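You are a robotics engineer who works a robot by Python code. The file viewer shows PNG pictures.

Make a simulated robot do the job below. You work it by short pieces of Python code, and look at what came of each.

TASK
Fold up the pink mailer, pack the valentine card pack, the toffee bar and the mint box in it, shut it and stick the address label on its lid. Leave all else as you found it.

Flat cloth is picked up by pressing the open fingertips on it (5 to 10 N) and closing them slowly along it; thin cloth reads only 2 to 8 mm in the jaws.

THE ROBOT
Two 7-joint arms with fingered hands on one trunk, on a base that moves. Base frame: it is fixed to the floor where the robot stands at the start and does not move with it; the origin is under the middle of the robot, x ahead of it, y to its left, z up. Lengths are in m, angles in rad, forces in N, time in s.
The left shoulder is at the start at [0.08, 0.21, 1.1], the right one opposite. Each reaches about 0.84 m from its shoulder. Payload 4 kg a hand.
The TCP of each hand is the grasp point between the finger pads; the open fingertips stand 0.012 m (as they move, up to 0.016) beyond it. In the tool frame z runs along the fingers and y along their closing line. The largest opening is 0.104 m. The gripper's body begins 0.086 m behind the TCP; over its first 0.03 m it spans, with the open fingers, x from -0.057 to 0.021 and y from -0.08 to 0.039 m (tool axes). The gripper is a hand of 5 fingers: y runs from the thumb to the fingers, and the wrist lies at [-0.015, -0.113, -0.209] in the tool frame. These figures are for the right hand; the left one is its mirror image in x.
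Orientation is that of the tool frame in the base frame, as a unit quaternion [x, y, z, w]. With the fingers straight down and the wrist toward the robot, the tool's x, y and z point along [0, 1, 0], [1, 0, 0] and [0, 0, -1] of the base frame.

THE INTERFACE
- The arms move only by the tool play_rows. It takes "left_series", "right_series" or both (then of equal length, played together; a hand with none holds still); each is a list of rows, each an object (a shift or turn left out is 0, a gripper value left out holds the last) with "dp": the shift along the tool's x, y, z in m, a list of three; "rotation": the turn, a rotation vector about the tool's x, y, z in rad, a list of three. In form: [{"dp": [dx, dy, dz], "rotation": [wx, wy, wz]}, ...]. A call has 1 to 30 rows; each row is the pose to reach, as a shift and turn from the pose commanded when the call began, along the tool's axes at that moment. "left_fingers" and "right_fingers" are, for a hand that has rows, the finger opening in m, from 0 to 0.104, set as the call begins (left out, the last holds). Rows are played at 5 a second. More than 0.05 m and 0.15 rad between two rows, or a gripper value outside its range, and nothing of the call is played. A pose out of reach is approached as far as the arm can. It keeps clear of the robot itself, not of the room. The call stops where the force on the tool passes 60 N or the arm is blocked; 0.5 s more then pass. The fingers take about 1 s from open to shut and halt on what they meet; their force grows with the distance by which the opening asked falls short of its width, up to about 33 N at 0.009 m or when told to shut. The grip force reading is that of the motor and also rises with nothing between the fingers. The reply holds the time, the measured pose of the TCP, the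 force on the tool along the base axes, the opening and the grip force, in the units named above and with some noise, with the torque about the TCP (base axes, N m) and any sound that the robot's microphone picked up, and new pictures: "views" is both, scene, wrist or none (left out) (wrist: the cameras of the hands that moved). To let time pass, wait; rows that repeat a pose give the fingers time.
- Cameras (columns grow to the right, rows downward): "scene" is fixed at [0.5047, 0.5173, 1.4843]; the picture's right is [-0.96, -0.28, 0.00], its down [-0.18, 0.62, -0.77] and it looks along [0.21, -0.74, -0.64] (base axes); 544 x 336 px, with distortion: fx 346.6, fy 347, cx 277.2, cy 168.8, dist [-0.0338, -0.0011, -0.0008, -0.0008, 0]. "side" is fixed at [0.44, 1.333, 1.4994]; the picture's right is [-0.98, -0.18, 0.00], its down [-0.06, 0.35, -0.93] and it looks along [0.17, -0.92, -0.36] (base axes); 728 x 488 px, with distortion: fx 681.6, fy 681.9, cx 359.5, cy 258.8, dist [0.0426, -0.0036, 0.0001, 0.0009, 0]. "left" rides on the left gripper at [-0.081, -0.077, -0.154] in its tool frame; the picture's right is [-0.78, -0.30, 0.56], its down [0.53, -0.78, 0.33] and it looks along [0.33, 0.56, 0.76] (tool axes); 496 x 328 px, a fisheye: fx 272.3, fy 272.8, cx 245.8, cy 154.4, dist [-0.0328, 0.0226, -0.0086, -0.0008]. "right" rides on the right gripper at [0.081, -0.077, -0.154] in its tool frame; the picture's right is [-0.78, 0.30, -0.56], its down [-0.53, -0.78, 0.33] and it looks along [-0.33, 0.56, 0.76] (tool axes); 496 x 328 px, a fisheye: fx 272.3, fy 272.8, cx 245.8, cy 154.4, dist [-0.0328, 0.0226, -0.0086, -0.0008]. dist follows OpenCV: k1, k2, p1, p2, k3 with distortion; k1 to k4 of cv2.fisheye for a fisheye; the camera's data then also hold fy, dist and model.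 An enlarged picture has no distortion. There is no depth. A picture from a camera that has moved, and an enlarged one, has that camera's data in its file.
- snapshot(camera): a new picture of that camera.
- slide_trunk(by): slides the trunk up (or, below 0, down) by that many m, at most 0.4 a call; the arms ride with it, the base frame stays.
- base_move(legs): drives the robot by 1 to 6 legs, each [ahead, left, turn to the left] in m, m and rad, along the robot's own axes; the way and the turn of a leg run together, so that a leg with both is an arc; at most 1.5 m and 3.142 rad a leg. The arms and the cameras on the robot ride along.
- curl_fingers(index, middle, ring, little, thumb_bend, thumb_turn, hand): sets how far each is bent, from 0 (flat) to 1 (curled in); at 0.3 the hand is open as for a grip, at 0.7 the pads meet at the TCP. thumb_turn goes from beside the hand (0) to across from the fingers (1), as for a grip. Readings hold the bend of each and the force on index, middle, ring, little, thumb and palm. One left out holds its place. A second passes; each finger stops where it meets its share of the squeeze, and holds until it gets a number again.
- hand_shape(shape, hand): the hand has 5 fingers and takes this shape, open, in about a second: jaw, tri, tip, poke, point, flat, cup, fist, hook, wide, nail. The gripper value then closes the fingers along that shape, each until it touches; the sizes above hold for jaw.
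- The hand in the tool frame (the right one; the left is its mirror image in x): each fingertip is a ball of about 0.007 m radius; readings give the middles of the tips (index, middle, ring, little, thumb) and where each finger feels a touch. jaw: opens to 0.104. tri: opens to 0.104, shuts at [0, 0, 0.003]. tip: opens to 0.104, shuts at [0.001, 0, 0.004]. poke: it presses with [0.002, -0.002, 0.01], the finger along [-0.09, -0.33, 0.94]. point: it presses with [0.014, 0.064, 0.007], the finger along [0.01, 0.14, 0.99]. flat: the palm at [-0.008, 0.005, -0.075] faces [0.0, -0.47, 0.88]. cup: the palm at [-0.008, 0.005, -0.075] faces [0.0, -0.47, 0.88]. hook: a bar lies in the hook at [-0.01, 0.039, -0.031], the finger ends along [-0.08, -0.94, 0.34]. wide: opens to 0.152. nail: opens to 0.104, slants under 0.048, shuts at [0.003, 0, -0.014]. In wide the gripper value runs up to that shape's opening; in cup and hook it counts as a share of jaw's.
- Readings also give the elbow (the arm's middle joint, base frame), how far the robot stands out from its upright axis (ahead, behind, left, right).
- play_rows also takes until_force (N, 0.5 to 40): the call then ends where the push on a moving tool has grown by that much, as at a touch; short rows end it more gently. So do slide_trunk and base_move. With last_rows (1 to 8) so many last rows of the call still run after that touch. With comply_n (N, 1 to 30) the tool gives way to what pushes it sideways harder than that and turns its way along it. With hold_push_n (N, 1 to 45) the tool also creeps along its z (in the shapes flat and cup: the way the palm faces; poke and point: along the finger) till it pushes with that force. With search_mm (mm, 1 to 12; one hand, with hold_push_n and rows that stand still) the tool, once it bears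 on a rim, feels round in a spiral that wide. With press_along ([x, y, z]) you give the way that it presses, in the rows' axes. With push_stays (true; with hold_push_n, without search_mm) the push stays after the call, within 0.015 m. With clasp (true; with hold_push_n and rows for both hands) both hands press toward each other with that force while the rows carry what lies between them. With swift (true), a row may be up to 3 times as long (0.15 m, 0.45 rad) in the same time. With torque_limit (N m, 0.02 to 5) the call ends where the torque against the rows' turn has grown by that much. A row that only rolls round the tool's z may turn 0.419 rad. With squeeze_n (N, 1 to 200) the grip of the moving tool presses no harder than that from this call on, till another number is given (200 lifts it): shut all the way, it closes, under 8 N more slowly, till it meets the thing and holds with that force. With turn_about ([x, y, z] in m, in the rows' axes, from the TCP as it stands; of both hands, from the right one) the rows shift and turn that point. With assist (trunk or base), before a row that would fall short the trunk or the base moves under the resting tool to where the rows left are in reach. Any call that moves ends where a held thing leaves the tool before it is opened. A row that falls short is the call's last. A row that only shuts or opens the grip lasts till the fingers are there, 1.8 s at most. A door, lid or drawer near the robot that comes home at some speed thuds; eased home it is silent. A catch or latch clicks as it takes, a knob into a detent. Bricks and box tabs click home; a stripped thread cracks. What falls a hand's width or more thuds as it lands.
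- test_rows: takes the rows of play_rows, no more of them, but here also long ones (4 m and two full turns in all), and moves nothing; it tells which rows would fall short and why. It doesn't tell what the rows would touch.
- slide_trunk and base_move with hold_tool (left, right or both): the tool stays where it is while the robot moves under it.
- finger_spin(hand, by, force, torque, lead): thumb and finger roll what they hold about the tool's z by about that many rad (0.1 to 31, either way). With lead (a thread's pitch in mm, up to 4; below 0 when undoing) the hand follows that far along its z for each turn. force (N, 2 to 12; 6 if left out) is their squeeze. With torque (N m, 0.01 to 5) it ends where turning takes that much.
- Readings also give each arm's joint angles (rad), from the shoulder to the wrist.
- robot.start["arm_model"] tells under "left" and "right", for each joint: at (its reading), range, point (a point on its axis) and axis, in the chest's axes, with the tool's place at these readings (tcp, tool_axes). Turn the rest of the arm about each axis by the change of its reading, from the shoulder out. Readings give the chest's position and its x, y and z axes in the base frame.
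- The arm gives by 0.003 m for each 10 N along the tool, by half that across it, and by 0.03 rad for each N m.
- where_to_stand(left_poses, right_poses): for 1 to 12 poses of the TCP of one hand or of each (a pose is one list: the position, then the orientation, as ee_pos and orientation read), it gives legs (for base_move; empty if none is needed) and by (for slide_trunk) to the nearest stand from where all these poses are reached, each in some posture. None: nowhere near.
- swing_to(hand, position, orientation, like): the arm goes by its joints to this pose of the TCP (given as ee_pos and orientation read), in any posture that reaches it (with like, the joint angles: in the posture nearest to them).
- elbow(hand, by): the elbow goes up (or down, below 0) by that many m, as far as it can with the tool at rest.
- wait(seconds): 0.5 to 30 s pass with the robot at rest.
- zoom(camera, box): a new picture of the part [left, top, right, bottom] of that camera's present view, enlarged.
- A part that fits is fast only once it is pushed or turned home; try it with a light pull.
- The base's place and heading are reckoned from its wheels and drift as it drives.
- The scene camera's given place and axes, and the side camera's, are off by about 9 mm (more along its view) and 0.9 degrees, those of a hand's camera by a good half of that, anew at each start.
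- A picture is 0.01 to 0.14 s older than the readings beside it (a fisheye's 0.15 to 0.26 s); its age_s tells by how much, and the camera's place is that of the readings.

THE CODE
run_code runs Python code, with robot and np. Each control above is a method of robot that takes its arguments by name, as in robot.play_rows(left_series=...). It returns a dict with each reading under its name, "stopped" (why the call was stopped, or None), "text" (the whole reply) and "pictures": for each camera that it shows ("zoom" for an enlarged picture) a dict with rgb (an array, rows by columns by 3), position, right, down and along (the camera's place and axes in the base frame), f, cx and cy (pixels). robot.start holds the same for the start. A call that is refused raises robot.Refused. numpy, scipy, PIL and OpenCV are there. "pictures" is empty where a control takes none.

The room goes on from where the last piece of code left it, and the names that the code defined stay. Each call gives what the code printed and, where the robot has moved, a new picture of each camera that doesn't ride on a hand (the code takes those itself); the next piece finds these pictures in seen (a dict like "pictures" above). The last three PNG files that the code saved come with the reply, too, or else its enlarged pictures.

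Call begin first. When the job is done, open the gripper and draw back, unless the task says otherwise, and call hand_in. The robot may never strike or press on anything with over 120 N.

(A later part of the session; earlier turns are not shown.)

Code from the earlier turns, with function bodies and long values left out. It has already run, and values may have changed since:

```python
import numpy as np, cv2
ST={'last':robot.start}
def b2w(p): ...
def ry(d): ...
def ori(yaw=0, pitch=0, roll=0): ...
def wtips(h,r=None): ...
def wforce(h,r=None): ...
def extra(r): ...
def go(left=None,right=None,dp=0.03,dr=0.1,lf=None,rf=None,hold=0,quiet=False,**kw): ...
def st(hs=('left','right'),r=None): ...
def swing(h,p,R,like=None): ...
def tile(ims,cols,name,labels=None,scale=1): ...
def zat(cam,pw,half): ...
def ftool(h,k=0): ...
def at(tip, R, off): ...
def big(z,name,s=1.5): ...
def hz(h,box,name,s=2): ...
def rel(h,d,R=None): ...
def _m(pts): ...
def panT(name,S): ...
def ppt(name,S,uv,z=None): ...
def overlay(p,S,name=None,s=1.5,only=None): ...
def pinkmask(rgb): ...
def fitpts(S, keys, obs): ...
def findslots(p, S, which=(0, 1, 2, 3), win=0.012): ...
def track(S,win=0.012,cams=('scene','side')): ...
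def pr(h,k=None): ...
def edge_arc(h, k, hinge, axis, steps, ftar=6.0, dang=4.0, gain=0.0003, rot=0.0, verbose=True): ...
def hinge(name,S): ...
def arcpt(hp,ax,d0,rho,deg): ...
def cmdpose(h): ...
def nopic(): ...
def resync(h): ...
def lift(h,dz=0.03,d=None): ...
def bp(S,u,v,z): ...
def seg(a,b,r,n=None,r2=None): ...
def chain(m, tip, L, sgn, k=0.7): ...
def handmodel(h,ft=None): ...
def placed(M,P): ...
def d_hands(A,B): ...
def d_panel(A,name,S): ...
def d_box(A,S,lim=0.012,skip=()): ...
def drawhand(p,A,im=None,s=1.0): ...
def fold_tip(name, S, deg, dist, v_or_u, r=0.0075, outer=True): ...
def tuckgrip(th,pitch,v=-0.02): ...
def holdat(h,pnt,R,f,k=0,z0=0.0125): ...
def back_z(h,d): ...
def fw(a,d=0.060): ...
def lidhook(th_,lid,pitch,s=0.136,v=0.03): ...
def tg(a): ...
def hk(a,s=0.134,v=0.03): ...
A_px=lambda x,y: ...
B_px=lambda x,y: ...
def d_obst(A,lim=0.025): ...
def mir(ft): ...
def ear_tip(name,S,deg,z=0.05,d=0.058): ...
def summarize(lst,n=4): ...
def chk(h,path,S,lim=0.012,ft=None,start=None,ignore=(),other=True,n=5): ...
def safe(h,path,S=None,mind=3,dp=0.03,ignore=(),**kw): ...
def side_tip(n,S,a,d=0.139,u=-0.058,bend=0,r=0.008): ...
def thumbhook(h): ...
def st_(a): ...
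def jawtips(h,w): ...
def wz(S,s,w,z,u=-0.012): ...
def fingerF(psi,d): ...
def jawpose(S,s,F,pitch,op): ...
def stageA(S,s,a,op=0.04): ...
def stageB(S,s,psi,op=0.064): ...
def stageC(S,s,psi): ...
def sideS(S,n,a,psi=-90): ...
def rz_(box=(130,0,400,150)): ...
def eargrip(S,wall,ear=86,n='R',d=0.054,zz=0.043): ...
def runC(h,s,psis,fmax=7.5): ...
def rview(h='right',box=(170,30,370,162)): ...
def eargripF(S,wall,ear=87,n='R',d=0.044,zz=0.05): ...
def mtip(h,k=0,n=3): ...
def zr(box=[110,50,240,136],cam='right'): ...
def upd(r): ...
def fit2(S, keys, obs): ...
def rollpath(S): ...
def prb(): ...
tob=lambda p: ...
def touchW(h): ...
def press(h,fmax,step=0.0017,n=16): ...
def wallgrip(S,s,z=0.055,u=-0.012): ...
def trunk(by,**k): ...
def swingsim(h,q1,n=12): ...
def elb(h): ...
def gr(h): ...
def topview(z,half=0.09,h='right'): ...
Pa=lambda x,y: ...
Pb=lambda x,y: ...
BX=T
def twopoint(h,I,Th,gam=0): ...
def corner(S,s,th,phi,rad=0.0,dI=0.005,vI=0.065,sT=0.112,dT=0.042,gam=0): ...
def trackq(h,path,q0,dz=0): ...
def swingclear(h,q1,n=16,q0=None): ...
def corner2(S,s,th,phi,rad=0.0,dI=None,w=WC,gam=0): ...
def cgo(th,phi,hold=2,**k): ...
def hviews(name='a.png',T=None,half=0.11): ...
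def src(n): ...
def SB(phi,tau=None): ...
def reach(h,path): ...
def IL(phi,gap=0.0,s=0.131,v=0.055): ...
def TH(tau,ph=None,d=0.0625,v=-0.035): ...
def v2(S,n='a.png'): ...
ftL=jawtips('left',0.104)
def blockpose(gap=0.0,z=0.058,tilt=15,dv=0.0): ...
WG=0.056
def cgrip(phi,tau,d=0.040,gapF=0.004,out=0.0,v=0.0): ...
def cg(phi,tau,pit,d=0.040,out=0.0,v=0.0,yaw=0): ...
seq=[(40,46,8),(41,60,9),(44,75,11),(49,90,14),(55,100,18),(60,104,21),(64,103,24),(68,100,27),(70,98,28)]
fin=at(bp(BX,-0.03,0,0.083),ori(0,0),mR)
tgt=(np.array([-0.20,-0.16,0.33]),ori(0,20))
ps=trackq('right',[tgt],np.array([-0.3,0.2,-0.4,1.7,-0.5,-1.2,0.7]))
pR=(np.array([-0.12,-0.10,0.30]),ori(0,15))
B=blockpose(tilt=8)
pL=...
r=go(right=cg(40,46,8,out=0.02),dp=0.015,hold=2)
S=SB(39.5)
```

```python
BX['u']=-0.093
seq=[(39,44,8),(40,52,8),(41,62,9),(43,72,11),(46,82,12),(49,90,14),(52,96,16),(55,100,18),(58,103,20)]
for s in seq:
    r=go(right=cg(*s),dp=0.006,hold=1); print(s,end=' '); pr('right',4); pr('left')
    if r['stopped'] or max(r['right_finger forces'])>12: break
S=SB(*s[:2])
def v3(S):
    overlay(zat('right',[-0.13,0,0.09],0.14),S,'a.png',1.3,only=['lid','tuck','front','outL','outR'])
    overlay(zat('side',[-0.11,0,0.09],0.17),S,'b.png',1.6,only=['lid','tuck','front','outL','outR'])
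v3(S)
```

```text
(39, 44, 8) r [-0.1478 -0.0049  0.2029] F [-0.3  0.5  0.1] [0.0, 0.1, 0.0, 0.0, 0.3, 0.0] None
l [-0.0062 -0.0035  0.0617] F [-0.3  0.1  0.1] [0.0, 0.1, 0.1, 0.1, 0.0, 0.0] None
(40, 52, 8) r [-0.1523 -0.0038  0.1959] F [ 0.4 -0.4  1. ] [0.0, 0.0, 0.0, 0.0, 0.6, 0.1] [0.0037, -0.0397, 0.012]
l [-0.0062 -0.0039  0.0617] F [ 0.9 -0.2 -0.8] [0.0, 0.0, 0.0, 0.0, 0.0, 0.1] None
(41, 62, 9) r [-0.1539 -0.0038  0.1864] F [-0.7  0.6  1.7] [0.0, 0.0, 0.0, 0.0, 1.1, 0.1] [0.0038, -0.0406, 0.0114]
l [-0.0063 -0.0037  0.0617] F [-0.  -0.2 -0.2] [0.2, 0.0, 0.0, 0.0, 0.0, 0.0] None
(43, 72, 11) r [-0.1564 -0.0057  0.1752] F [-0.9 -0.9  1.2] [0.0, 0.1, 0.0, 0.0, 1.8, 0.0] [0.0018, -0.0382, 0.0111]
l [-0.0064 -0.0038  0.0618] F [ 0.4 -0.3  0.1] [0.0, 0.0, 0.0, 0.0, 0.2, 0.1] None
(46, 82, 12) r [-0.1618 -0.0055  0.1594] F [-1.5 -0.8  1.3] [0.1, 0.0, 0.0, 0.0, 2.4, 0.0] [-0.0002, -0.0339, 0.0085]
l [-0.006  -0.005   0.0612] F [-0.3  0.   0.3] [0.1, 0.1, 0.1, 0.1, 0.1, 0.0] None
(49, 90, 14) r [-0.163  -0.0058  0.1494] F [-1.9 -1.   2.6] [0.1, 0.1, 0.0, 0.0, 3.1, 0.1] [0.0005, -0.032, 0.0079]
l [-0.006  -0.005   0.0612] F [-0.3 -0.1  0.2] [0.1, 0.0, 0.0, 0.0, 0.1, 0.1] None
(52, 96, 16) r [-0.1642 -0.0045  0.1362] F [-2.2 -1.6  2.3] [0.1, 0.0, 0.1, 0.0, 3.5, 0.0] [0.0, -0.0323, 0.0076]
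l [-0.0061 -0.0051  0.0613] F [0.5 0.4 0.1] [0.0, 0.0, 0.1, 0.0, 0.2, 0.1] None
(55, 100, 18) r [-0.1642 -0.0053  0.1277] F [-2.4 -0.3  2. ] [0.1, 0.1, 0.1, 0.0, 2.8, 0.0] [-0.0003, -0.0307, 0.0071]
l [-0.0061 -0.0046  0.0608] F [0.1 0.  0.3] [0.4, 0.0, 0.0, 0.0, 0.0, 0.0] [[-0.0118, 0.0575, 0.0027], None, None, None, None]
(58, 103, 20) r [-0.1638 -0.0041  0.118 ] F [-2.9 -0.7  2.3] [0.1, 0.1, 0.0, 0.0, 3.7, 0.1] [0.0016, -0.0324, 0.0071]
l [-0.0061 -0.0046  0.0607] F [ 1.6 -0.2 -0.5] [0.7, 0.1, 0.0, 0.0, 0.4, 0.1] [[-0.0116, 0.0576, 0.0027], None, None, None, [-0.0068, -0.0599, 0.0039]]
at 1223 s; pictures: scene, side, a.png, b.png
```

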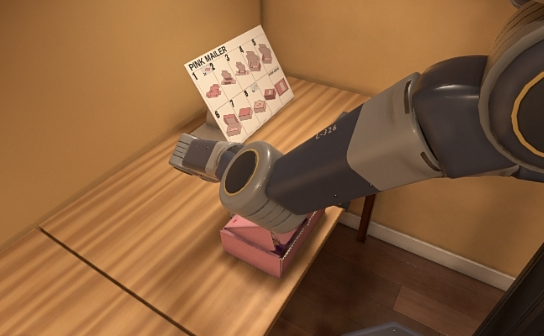

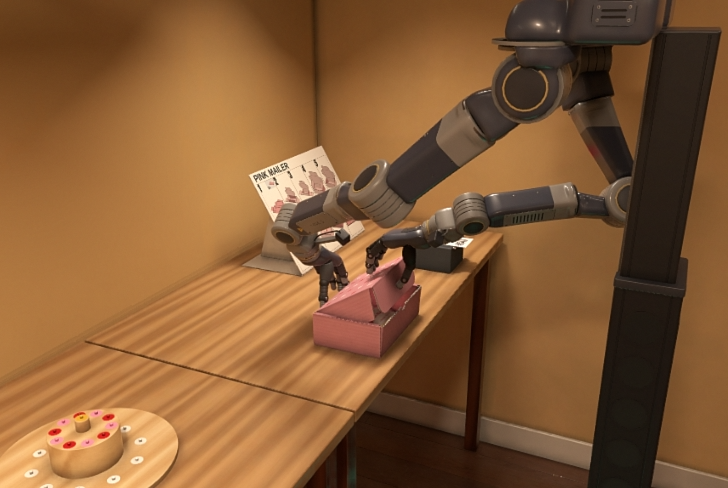

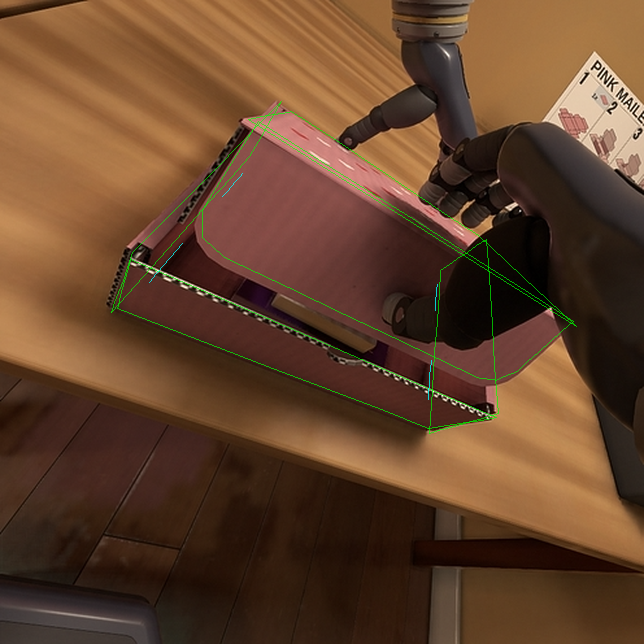

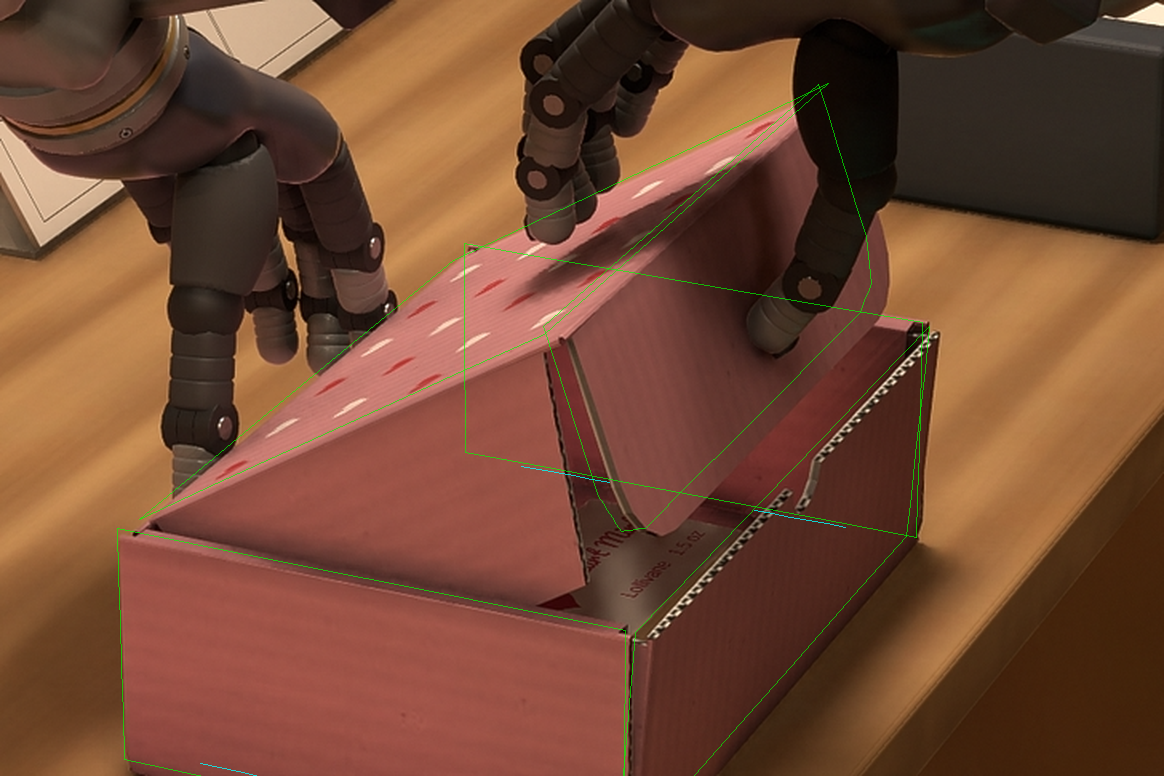

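```python
for s,o in [((59,104,21),-0.003),((61,104,22),-0.005),((63,103,23),-0.0055)]:
    r=go(right=cg(*s,out=o),dp=0.004,hold=1); print(s,end=' '); pr('right',4); pr('left')
    if r['stopped'] or max(r['right_finger forces'])>12: break
S=SB(*s[:2]); v3(S)
```

```text
(59, 104, 21) r [-0.162  -0.0053  0.1165] F [-2.9  0.1  1.3] [0.1, 0.1, 0.0, 0.0, 3.2, 0.0] [-0.0003, -0.0302, 0.0062]
l [-0.0056 -0.0017  0.0604] F [2.1 1.2 0.2] [1.4, 0.0, 0.1, 0.1, 1.1, 0.0] [[-0.0123, 0.0489, 0.0059], None, None, None, [-0.0067, -0.0559, 0.002]]
(61, 104, 22) r [-0.1614 -0.005   0.1097] F [-3.6 -0.   2.7] [0.0, 0.0, 0.1, 0.0, 3.8, 0.0] [0.0009, -0.0309, 0.0063]
l [-0.0058 -0.0021  0.0606] F [3.  0.1 1.4] [1.5, 0.1, 0.1, 0.0, 1.0, 0.1] [[-0.0112, 0.0478, 0.0065], None, None, None, [-0.0075, -0.0559, 0.0019]]
(63, 103, 23) r [-0.1615 -0.0052  0.1036] F [-3.5  0.2  2.1] [0.1, 0.0, 0.1, 0.0, 3.6, 0.0] [0.0003, -0.0301, 0.005]
l [-0.0057 -0.0021  0.0605] F [3.7 0.4 0.2] [1.6, 0.1, 0.0, 0.1, 0.9, 0.0] [[-0.0111, 0.0485, 0.0055], None, None, None, [-0.0073, -0.0553, 0.0025]]
at 1229 s; pictures: scene, side, a.png, b.png
```

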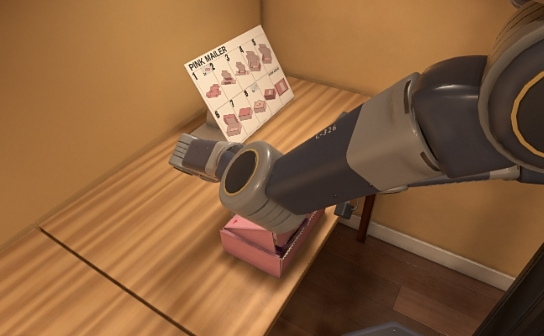

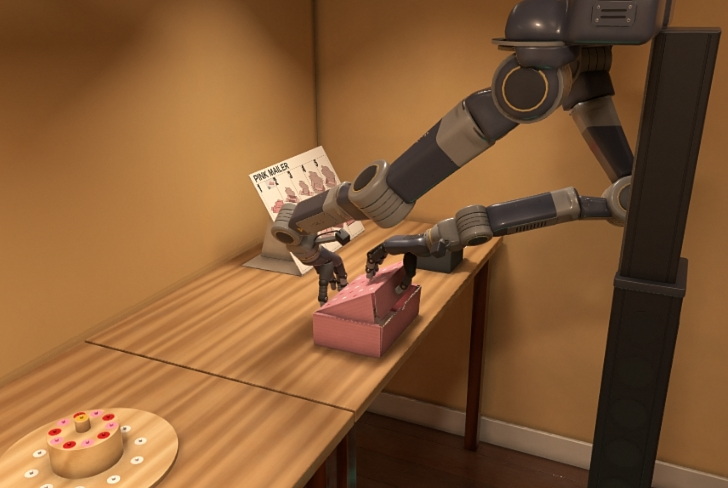

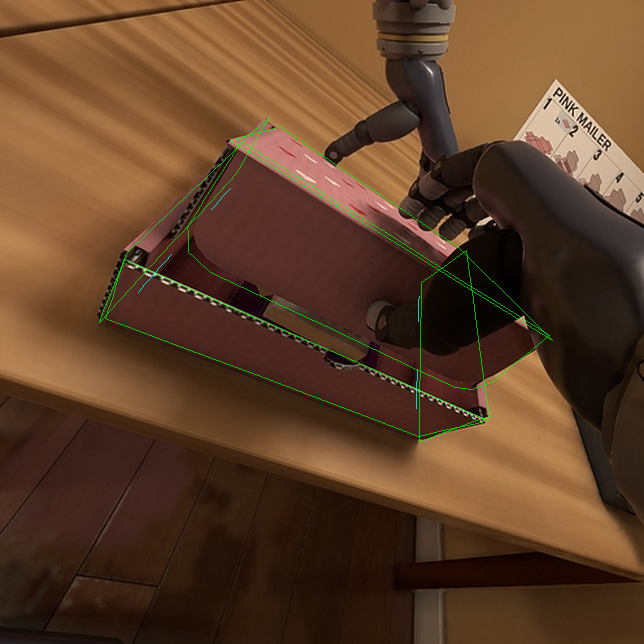

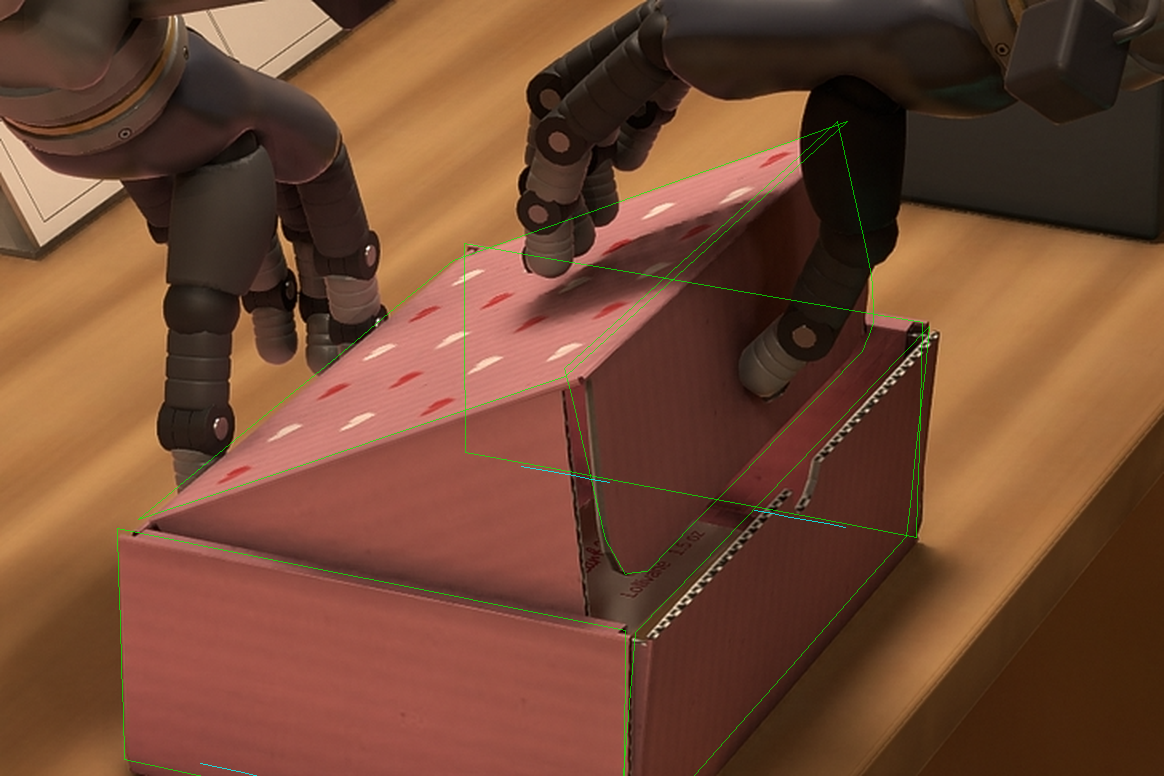

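```python
for s,o in [((65,102,24),-0.005),((67.5,100,26),-0.004),((69.5,98,27),-0.003)]:
    r=go(right=cg(*s,out=o),dp=0.004,hold=1); print(s,end=' '); pr('right',4); pr('left')
    if r['stopped'] or max(r['right_finger forces'])>12: break
S=SB(*s[:2]); ftn=np.array(r['right_fingertips']); print(ftn)
Rl,tl=panT('lid',S); q=Rl.inv().apply(wtips('right')-tl); print(np.round(q,4))
def fp(phi,pit,e=0.05,gap=0.0,v=None):
    return at(ppt('lid',SB(phi),(0.298-e,q[1,1] if v is None else v),z=-0.007-gap),ori(BX['yaw'],pit),ftn[1])
E=0.298-q[1,0]; MR=handmodel('right')
for ph,pit,ta in [(70,21,97),(72,17,96),(75,12,95),(79,8,93),(84,4,91),(90,0,88)]:
    P=fp(ph,pit,E); print(ph,pit,np.round(tob(P[0]+P[1].apply(ftn[4])),4),d_box(placed(MR,P),SB(ph,ta),0.008))
v3(S)
```

```text
(65, 102, 24) r [-0.1654 -0.0042  0.1002] F [-2.2  0.2  1.6] [0.1, 0.0, 0.1, 0.0, 2.2, 0.1] [-0.0001, -0.0303, 0.0053]
l [-0.0056 -0.0017  0.0604] F [2.9 0.3 0. ] [1.3, 0.0, 0.1, 0.0, 1.0, 0.1] [[-0.0127, 0.0486, 0.0061], None, None, None, [-0.0071, -0.0566, 0.0018]]
(67.5, 100, 26) r [-0.1664 -0.0047  0.0942] F [-2.3  0.1  1.3] [0.2, 0.3, 0.0, 0.0, 1.7, 0.0] [-0.0007, -0.0297, 0.0074]
l [-0.0056 -0.0019  0.0605] F [3.1 1.1 0.1] [1.5, 0.0, 0.0, 0.1, 0.7, 0.0] [[-0.012, 0.0495, 0.0062], None, None, None, [-0.0077, -0.0559, 0.0023]]
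(69.5, 98, 27) r [-0.1687 -0.0047  0.0889] F [-1.4 -0.1  0.9] [1.3, 0.8, 0.5, 0.0, 2.5, 0.0] [-0.001, -0.0298, 0.0068]
l [-0.0056 -0.002   0.0604] F [3.  0.5 0. ] [1.0, 0.0, 0.1, 0.0, 1.0, 0.0] [[-0.0125, 0.0489, 0.0054], None, None, None, [-0.0086, -0.0559, 0.0018]]
[[ 0.0055  0.0348  0.0041]
 [-0.0112  0.0353  0.004 ]
 [-0.0268  0.0321 -0.0005]
 [-0.0435  0.035  -0.0121]
 [ 0.     -0.0353  0.0029]]
[[ 0.2494  0.0057 -0.0094]
 [ 0.2491 -0.011  -0.0098]
 [ 0.2545 -0.0267 -0.0105]
 [ 0.261  -0.0434 -0.0204]
 [ 0.2976 -0.      0.0416]]
70 21 [-0.0799  0.0002  0.0921] [(-1, 'index', 'lid'), (-1, 'middle', 'lid'), (0, 'thumb', 'tuck'), (1, 'ring', 'lid')]
72 17 [-0.0829  0.0002  0.0936] [(-1, 'index', 'lid'), (0, 'middle', 'lid'), (1, 'ring', 'lid'), (3, 'thumb', 'tuck')]
75 12 [-0.0862  0.0002  0.0947] [(-1, 'index', 'lid'), (-1, 'middle', 'lid'), (2, 'ring', 'lid'), (7, 'thumb', 'tuck')]
79 8 [-0.0892  0.0002  0.0929] [(-1, 'index', 'lid'), (0, 'middle', 'lid'), (3, 'ring', 'lid')]
84 4 [-0.0916  0.0002  0.0892] [(-1, 'index', 'lid'), (-1, 'middle', 'lid'), (3, 'ring', 'lid')]
90 0 [-0.0932  0.0002  0.0838] [(-1, 'index', 'lid'), (-1, 'middle', 'lid'), (4, 'ring', 'lid'), (6, 'thumb', 'front')]
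at 1235 s; pictures: scene, side, a.png, b.png
```

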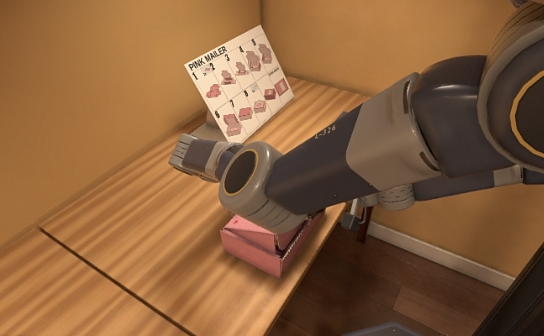

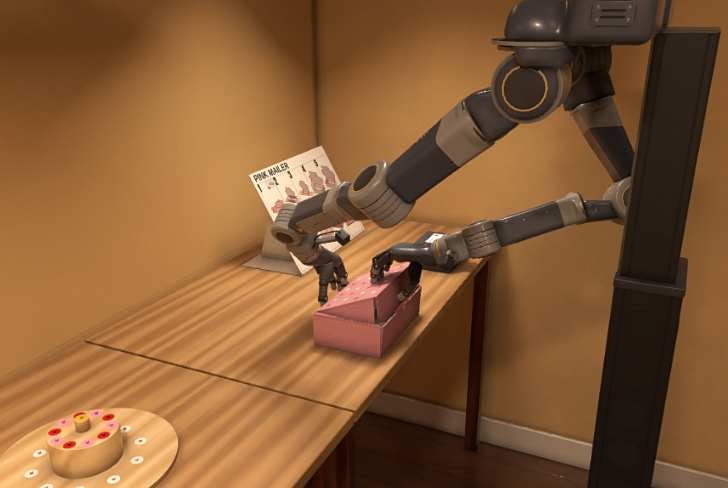

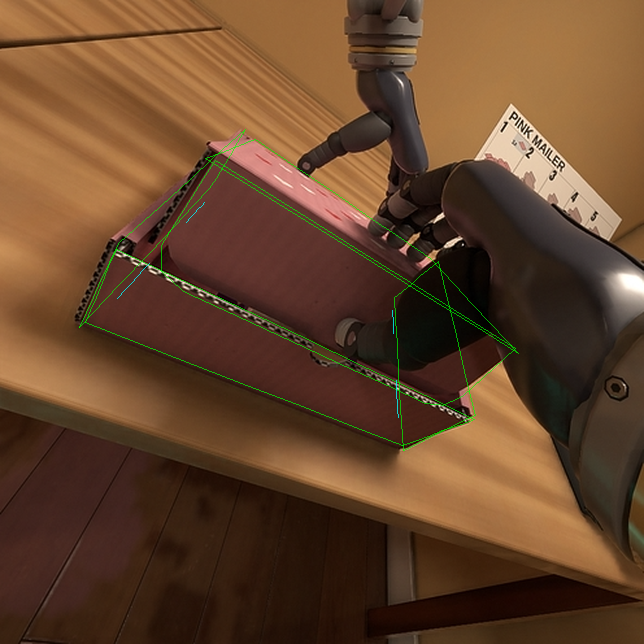

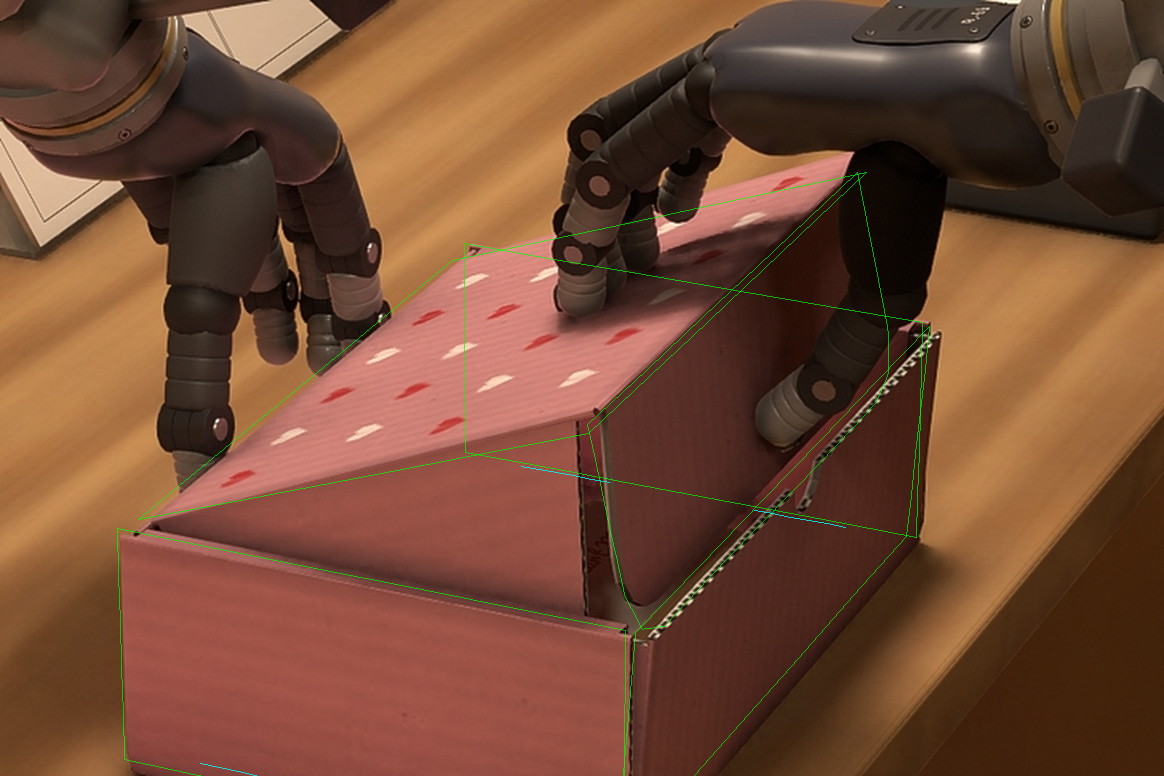

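```python
for ph,pit in [(70.5,24.5),(72.5,21),(75,16),(78,11),(81,7),(84,4)]:
    r=go(right=fp(ph,pit,E),dp=0.004,dr=0.05,hold=1); print(ph,pit,end=' '); pr('right',1); pr('left')
    if r['stopped'] or wforce('right')[2]>10: break
v3(SB(ph-1.5,92))
```

```text
70.5 24.5 r [-0.1065 -0.016   0.116 ] F [-0.6 -0.8  2.3] [1.2, 2.0, 0.1, 0.1, 1.6, 0.0] [-0.0115, 0.0326, 0.0113]
l [-0.006  -0.0019  0.0605] F [ 2.3  0.2 -0.5] [0.2, 0.1, 0.0, 0.0, 1.4, 0.0] [None, None, None, None, [-0.0075, -0.056, 0.0019]]
72.5 21 r [-0.1065 -0.0156  0.1132] F [-1.  -0.4  3.1] [1.0, 2.5, 0.0, 0.1, 1.0, 0.0] [-0.0107, 0.0343, 0.0117]
l [-0.0058 -0.0021  0.0605] F [ 0.7 -0.3  0.1] [0.1, 0.0, 0.0, 0.0, 1.3, 0.1] [None, None, None, None, [-0.0079, -0.0556, 0.0013]]
75 16 r [-0.1104 -0.0156  0.1097] F [-0.3 -0.6  3. ] [0.4, 2.4, 0.1, 0.0, 0.0, 0.1] [-0.0103, 0.0351, 0.0125]
l [-0.006  -0.002   0.0604] F [ 1.1 -0.4 -0.3] [0.1, 0.0, 0.0, 0.1, 0.8, 0.0] [None, None, None, None, [-0.0093, -0.056, 0.0019]]
78 11 r [-0.1091 -0.015   0.1041] F [ 0.6 -0.3  2.4] [0.0, 2.6, 0.1, 0.0, 0.1, 0.0] [-0.0102, 0.0345, 0.0119]
l [-0.006  -0.0022  0.0604] F [-0.7  0.1 -0.1] [0.0, 0.0, 0.0, 0.1, 0.1, 0.0] None
81 7 r [-0.1116 -0.0155  0.0986] F [ 2.1 -0.8  2.9] [0.1, 3.1, 0.0, 0.0, 0.1, 0.0] [-0.0102, 0.0346, 0.0119]
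l [-0.0058 -0.0022  0.0604] F [-0.3  0.4  0.8] [0.1, 0.0, 0.1, 0.1, 0.1, 0.1] None
84 4 r [-0.1161 -0.0184  0.0935] F [1.  0.5 2.9] [0.0, 2.3, 0.0, 0.1, 0.1, 0.0] [-0.0091, 0.0333, 0.0119]
l [-0.0059 -0.0021  0.0604] F [ 0.3 -0.2  0.2] [0.1, 0.1, 0.0, 0.0, 0.0, 0.0] None
at 1243 s; pictures: scene, side, a.png, b.png
```

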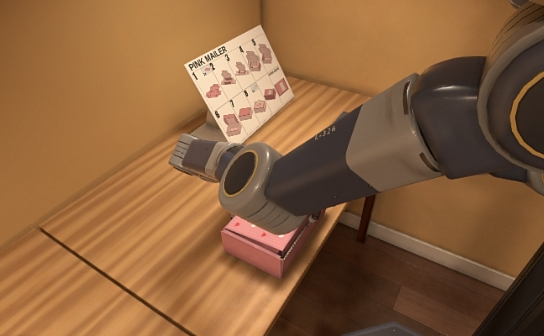

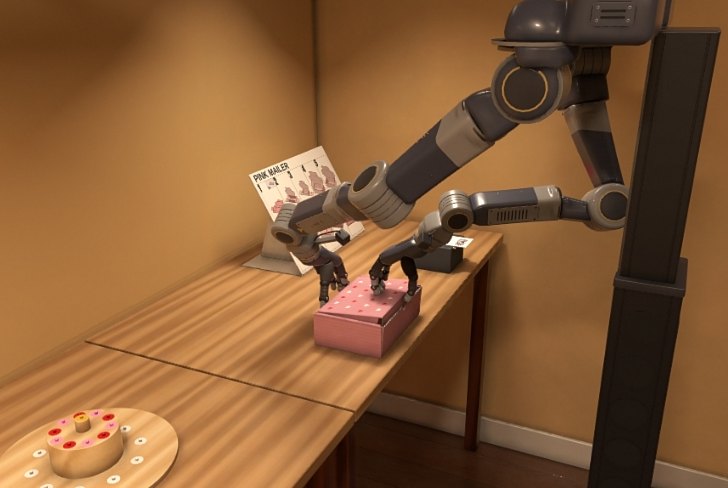

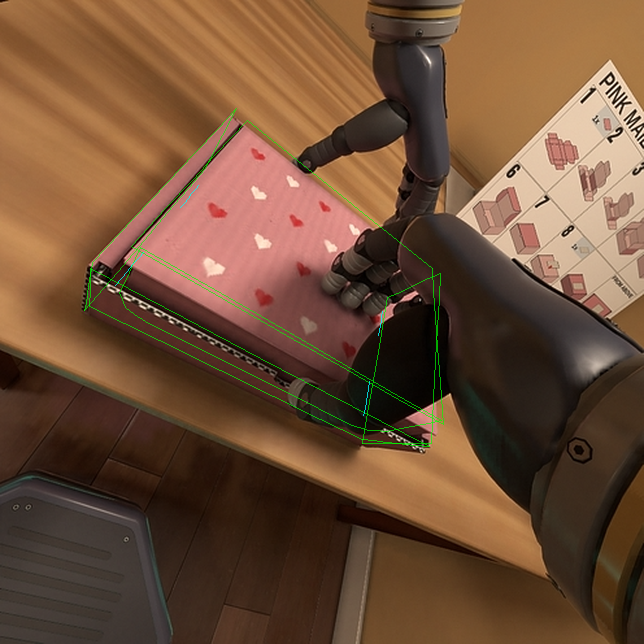

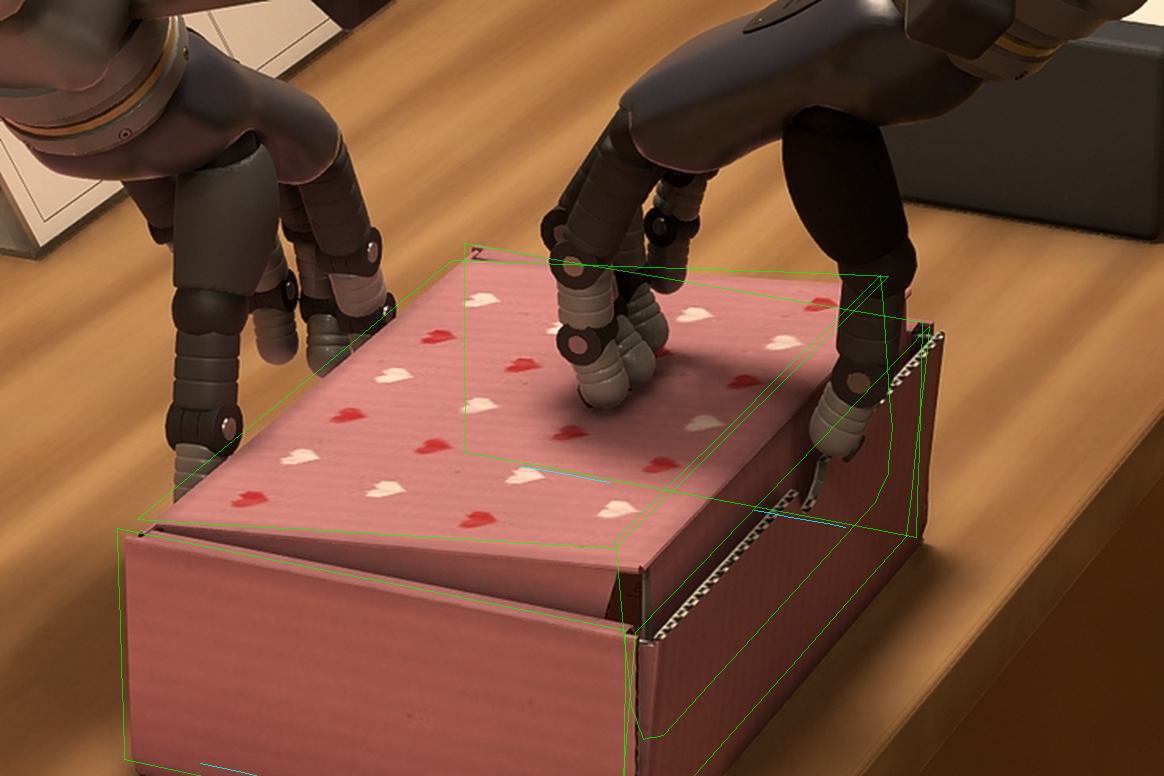

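```python
for ph,pit in [(86,3),(87.5,2),(89,1),(90,0),(91,0),(92,0),(93,0),(94,0)]:
    r=go(right=fp(ph,pit,E),dp=0.003,dr=0.05,hold=2); print(ph,pit,r.get('heard'),end=' '); pr('right',1)
    if r['stopped'] or sum(r['right_finger forces'][:4])>7: break
big(zat('side',[-0.11,0,0.06],0.16),'b.png',1.6); big(zat('right',[-0.11,0,0.07],0.15),'a.png',1.3)
```

```text
86 3 None r [-0.1155 -0.0157  0.0893] F [-0.3 -0.7  0.5] [0.3, 0.6, 0.0, 0.0, 0.0, 0.0] [-0.0061, 0.034, 0.0118]
87.5 2 None r [-0.1151 -0.0168  0.0876] F [-0.6 -0.3  2.5] [0.6, 1.8, 0.0, 0.0, 0.0, 0.0] [-0.0094, 0.0351, 0.0121]
89 1 None r [-0.1142 -0.0166  0.0846] F [ 0.8 -0.5  2. ] [0.0, 2.1, 0.0, 0.0, 0.0, 0.0] [-0.0086, 0.0351, 0.0118]
90 0 None r [-0.1164 -0.0157  0.0828] F [1.6 0.7 2.4] [0.9, 1.3, 0.1, 0.0, 0.0, 0.1] [-0.0075, 0.0346, 0.0119]
91 0 None r [-0.1149 -0.0156  0.0814] F [-0.  -0.2  1.8] [1.9, 0.3, 0.0, 0.0, 0.0, 0.0] None
92 0 None r [-0.1163 -0.0159  0.0797] F [ 0.9 -0.5  1.4] [0.0, 1.8, 0.0, 0.1, 0.0, 0.0] [-0.0073, 0.0339, 0.0121]
93 0 None r [-0.116  -0.0153  0.0797] F [-0.3  0.3  6.3] [4.6, 0.7, 0.0, 0.1, 0.1, 0.0] [-0.0078, 0.0336, 0.0121]
94 0 None r [-0.1156 -0.0155  0.0794] F [-0.2 -0.3  9.2] [5.9, 3.8, 0.0, 0.1, 0.1, 0.0] [-0.0083, 0.0338, 0.0106]
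at 1249 s; pictures: scene, side, b.png, a.png
```

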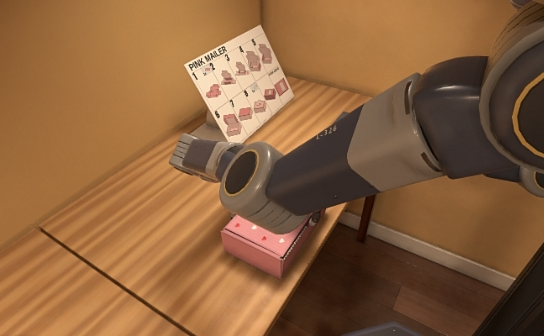

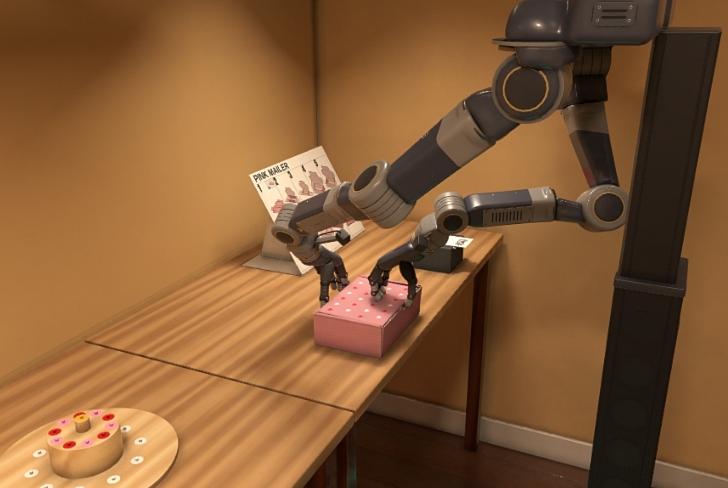

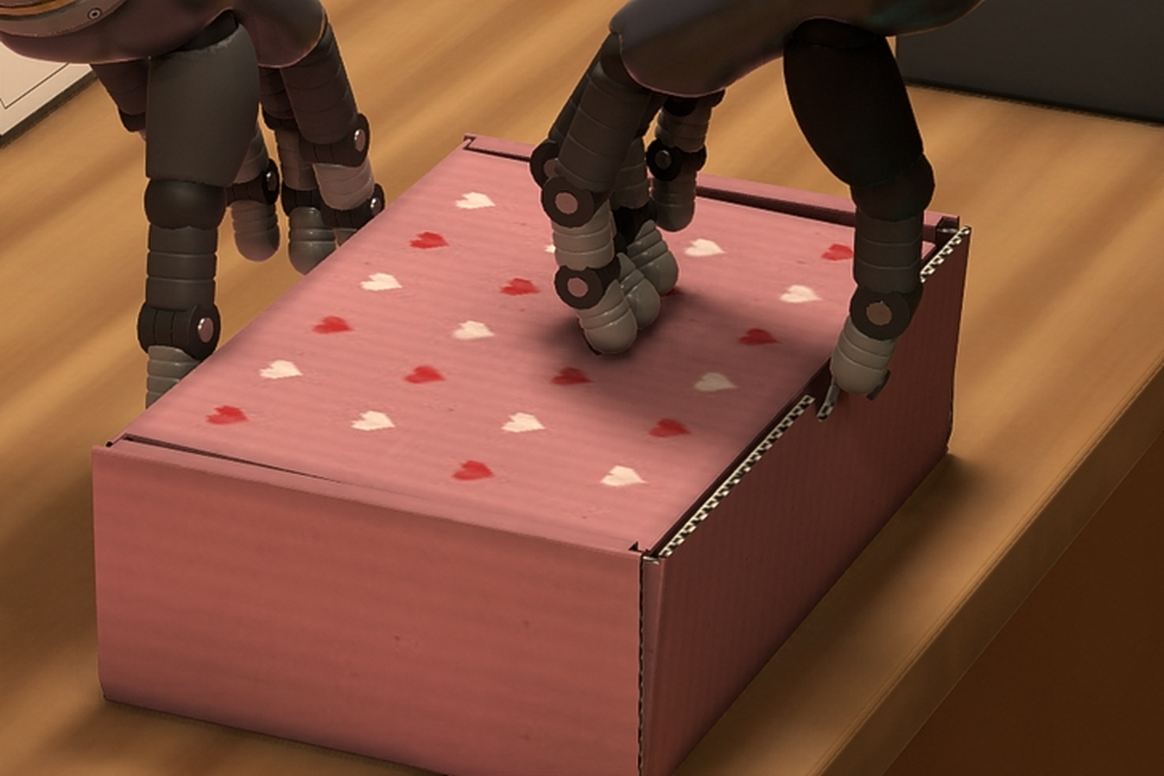

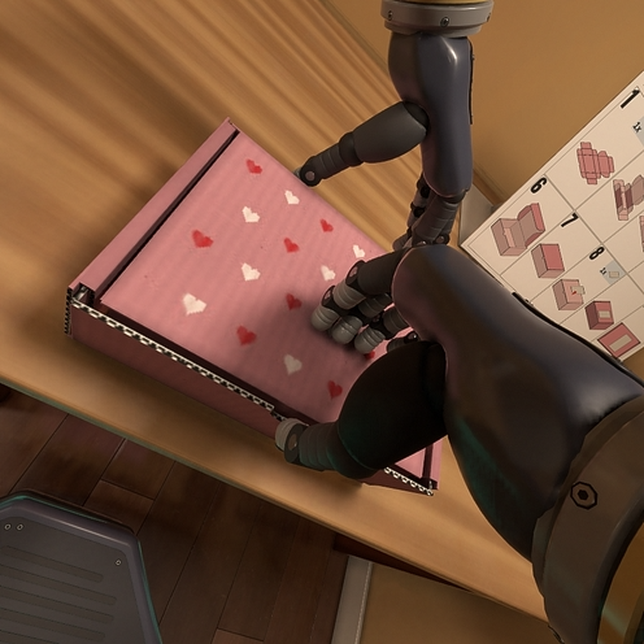

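```python
r=go(right=fp(93,0,E),dp=0.003,hold=1); pr('right',1)
r=upd(robot.wait(seconds=30)); pr('right',1)
for k in range(5):
    r=go(right=rel('right',[0,0,0.002]),dp=0.002,hold=2); pr('right',1)
r=go(right=rel('right',[0,0,0.03]),dp=0.01,hold=2); r=upd(robot.wait(seconds=3))
big(zat('side',[-0.10,0,0.06],0.16),'b.png',1.6); big(zat('right',[-0.11,0,0.07],0.15),'a.png',1.3)
```

```text
r [-0.1162 -0.0158  0.0795] F [-0.9 -0.8  6.7] [4.4, 2.5, 0.0, 0.0, 0.0, 0.1] [-0.0076, 0.0342, 0.0119]
r [-0.1154 -0.0141  0.0797] F [-0.1  0.3  6.6] [3.2, 2.8, 0.0, 0.0, 0.0, 0.0] [-0.0077, 0.0336, 0.0115]
r [-0.1159 -0.0158  0.0793] F [1.3 0.6 3.4] [0.0, 3.1, 0.0, 0.1, 0.1, 0.1] [-0.0097, 0.0349, 0.0115]
r [-0.1165 -0.0162  0.0817] F [-0.7 -0.5  0.5] [0.0, 0.1, 0.0, 0.0, 0.0, 0.0] None
r [-0.117  -0.0152  0.0827] F [-0.4  0.1  0.2] [0.0, 0.0, 0.2, 0.0, 0.0, 0.0] None
r [-0.1159 -0.0147  0.0832] F [ 0.4 -0.1  0.3] [0.1, 0.0, 0.0, 0.0, 0.0, 0.1] None
r [-0.1164 -0.0157  0.0868] F [0.5 0.  0.1] [0.0, 0.0, 0.0, 0.1, 0.0, 0.0] None
at 1288 s; pictures: scene, side, b.png, a.png
```

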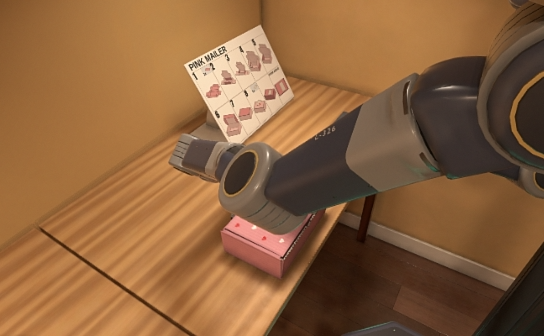

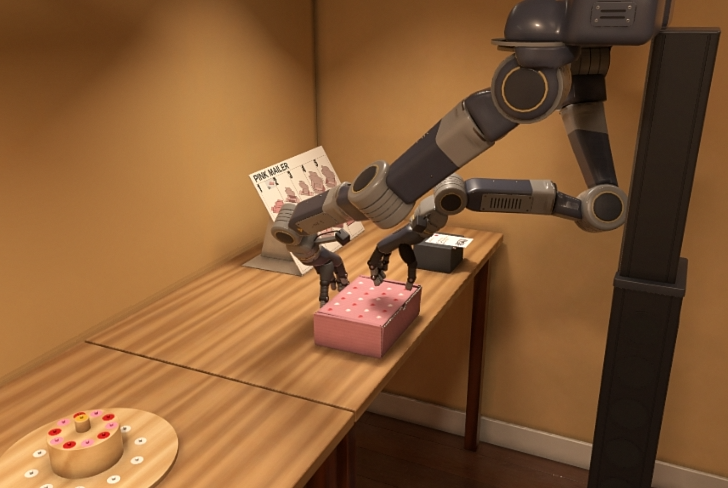

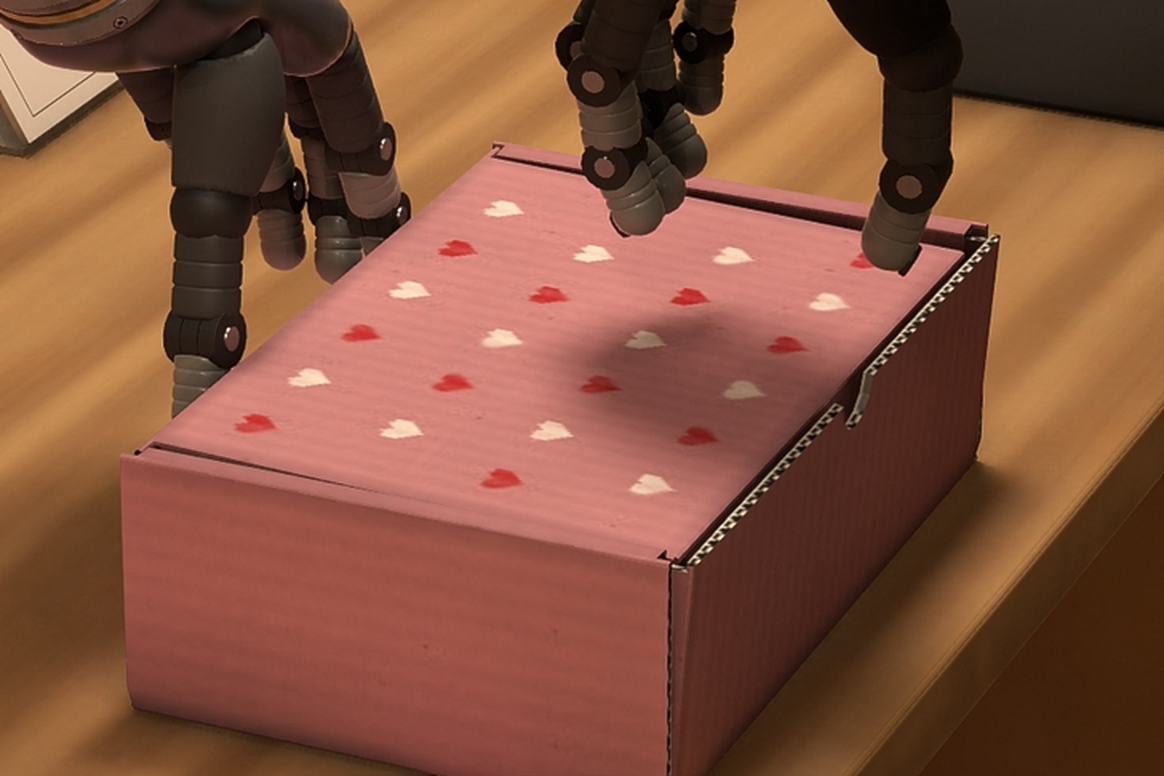

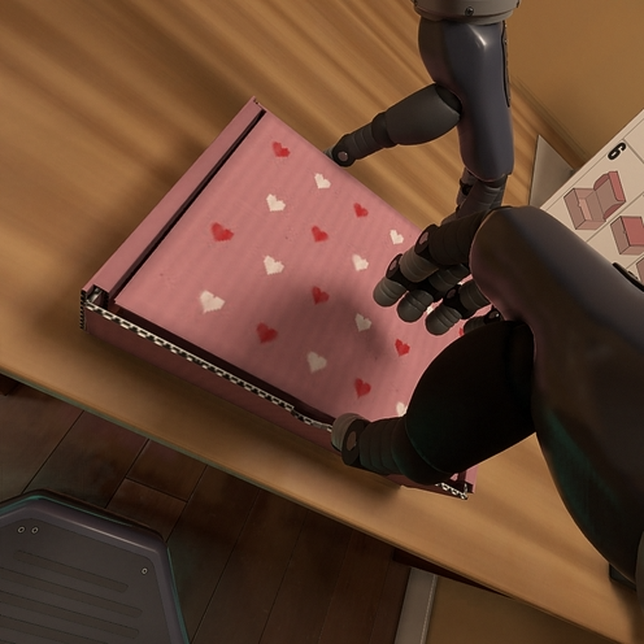

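```python
BX.update(tuck=89); PHI=90.5; S=SB(PHI)
Rf=ori(BX['yaw'],35); tR=np.array(ST['last']['right_fingertips'])[4]
def FW(u,z=0.056,v=0.0): return at(bp(BX,u,v,z),Rf,tR)
path=[FW(-0.11,0.11),FW(-0.104)]
print(reach('right',path+[FW(-0.083)]),chk('right',path+[FW(-0.085)],S,lim=0.012))
r=go(right=path,dp=0.012,hold=2)
for u in np.arange(-0.096,-0.078,0.002):
    r=go(right=FW(u),dp=0.003,hold=2); print(round(u,3),np.round(tob(wtips('right')[4]),4),r['right_finger forces'],np.round(wforce('right'),1),r['left_finger forces'],np.round(tob(wtips('left')[[0,4]])[:,0],4))
    if r['right_finger forces'][4]>4.5 or r['stopped']: break
big(zat('side',[-0.10,0,0.06],0.16),'b.png',1.6); big(zat('right',[-0.13,0,0.07],0.15),'a.png',1.3)
```

```text
ok [(-5, 'thumb', 'front'), (4, 'thumb', 'tuck')]
-0.096 [-0.0962 -0.0015  0.0556] [0.0, 0.1, 0.1, 0.0, 0.0, 0.1] [-0.5  0.7 -0.1] [0.0, 0.0, 0.0, 0.0, 0.1, 0.0] [0.0836 0.0841]
-0.094 [-0.094  -0.0005  0.0559] [0.0, 0.1, 0.1, 0.0, 0.0, 0.0] [-0.7 -0.2 -0.1] [0.0, 0.1, 0.1, 0.1, 0.0, 0.0] [0.0836 0.084 ]
-0.092 [-0.0912  0.0006  0.0551] [0.0, 0.1, 0.0, 0.1, 0.7, 0.1] [-0.9  1.1  0.3] [0.0, 0.0, 0.0, 0.0, 0.0, 0.0] [0.0835 0.0839]
-0.09 [-0.0908  0.0001  0.0568] [0.0, 0.0, 0.1, 0.0, 1.8, 0.0] [-1.4 -0.7  0.6] [0.3, 0.0, 0.1, 0.1, 0.1, 0.0] [0.0835 0.0839]
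-0.088 [-0.0894 -0.0014  0.0548] [0.1, 0.0, 0.0, 0.0, 2.0, 0.0] [-2.4 -0.7 -0.8] [0.9, 0.0, 0.0, 0.0, 0.2, 0.1] [0.0829 0.0836]
-0.086 [-0.0847  0.0005  0.0565] [0.0, 0.0, 0.1, 0.1, 3.3, 0.1] [-3.   0.1  0.4] [2.0, 0.1, 0.0, 0.1, 0.7, 0.0] [0.0856 0.0859]
-0.084 [-0.0839 -0.0001  0.0562] [0.0, 0.0, 0.0, 0.0, 3.3, 0.1] [-3.2  0.1 -0.8] [2.3, 0.0, 0.1, 0.0, 0.9, 0.0] [0.0839 0.0846]
-0.082 [-0.0836  0.0004  0.0559] [0.1, 0.0, 0.0, 0.0, 4.2, 0.0] [-5.2  0.9  0.5] [2.2, 0.1, 0.0, 0.0, 1.4, 0.0] [0.0848 0.0851]
-0.08 [-0.0825  0.001   0.057 ] [0.0, 0.1, 0.1, 0.1, 5.9, 0.0] [-5.9  0.3  0. ] [2.8, 0.0, 0.0, 0.1, 2.3, 0.0] [0.0856 0.0862]
at 1302 s; pictures: scene, side, b.png, a.png
```

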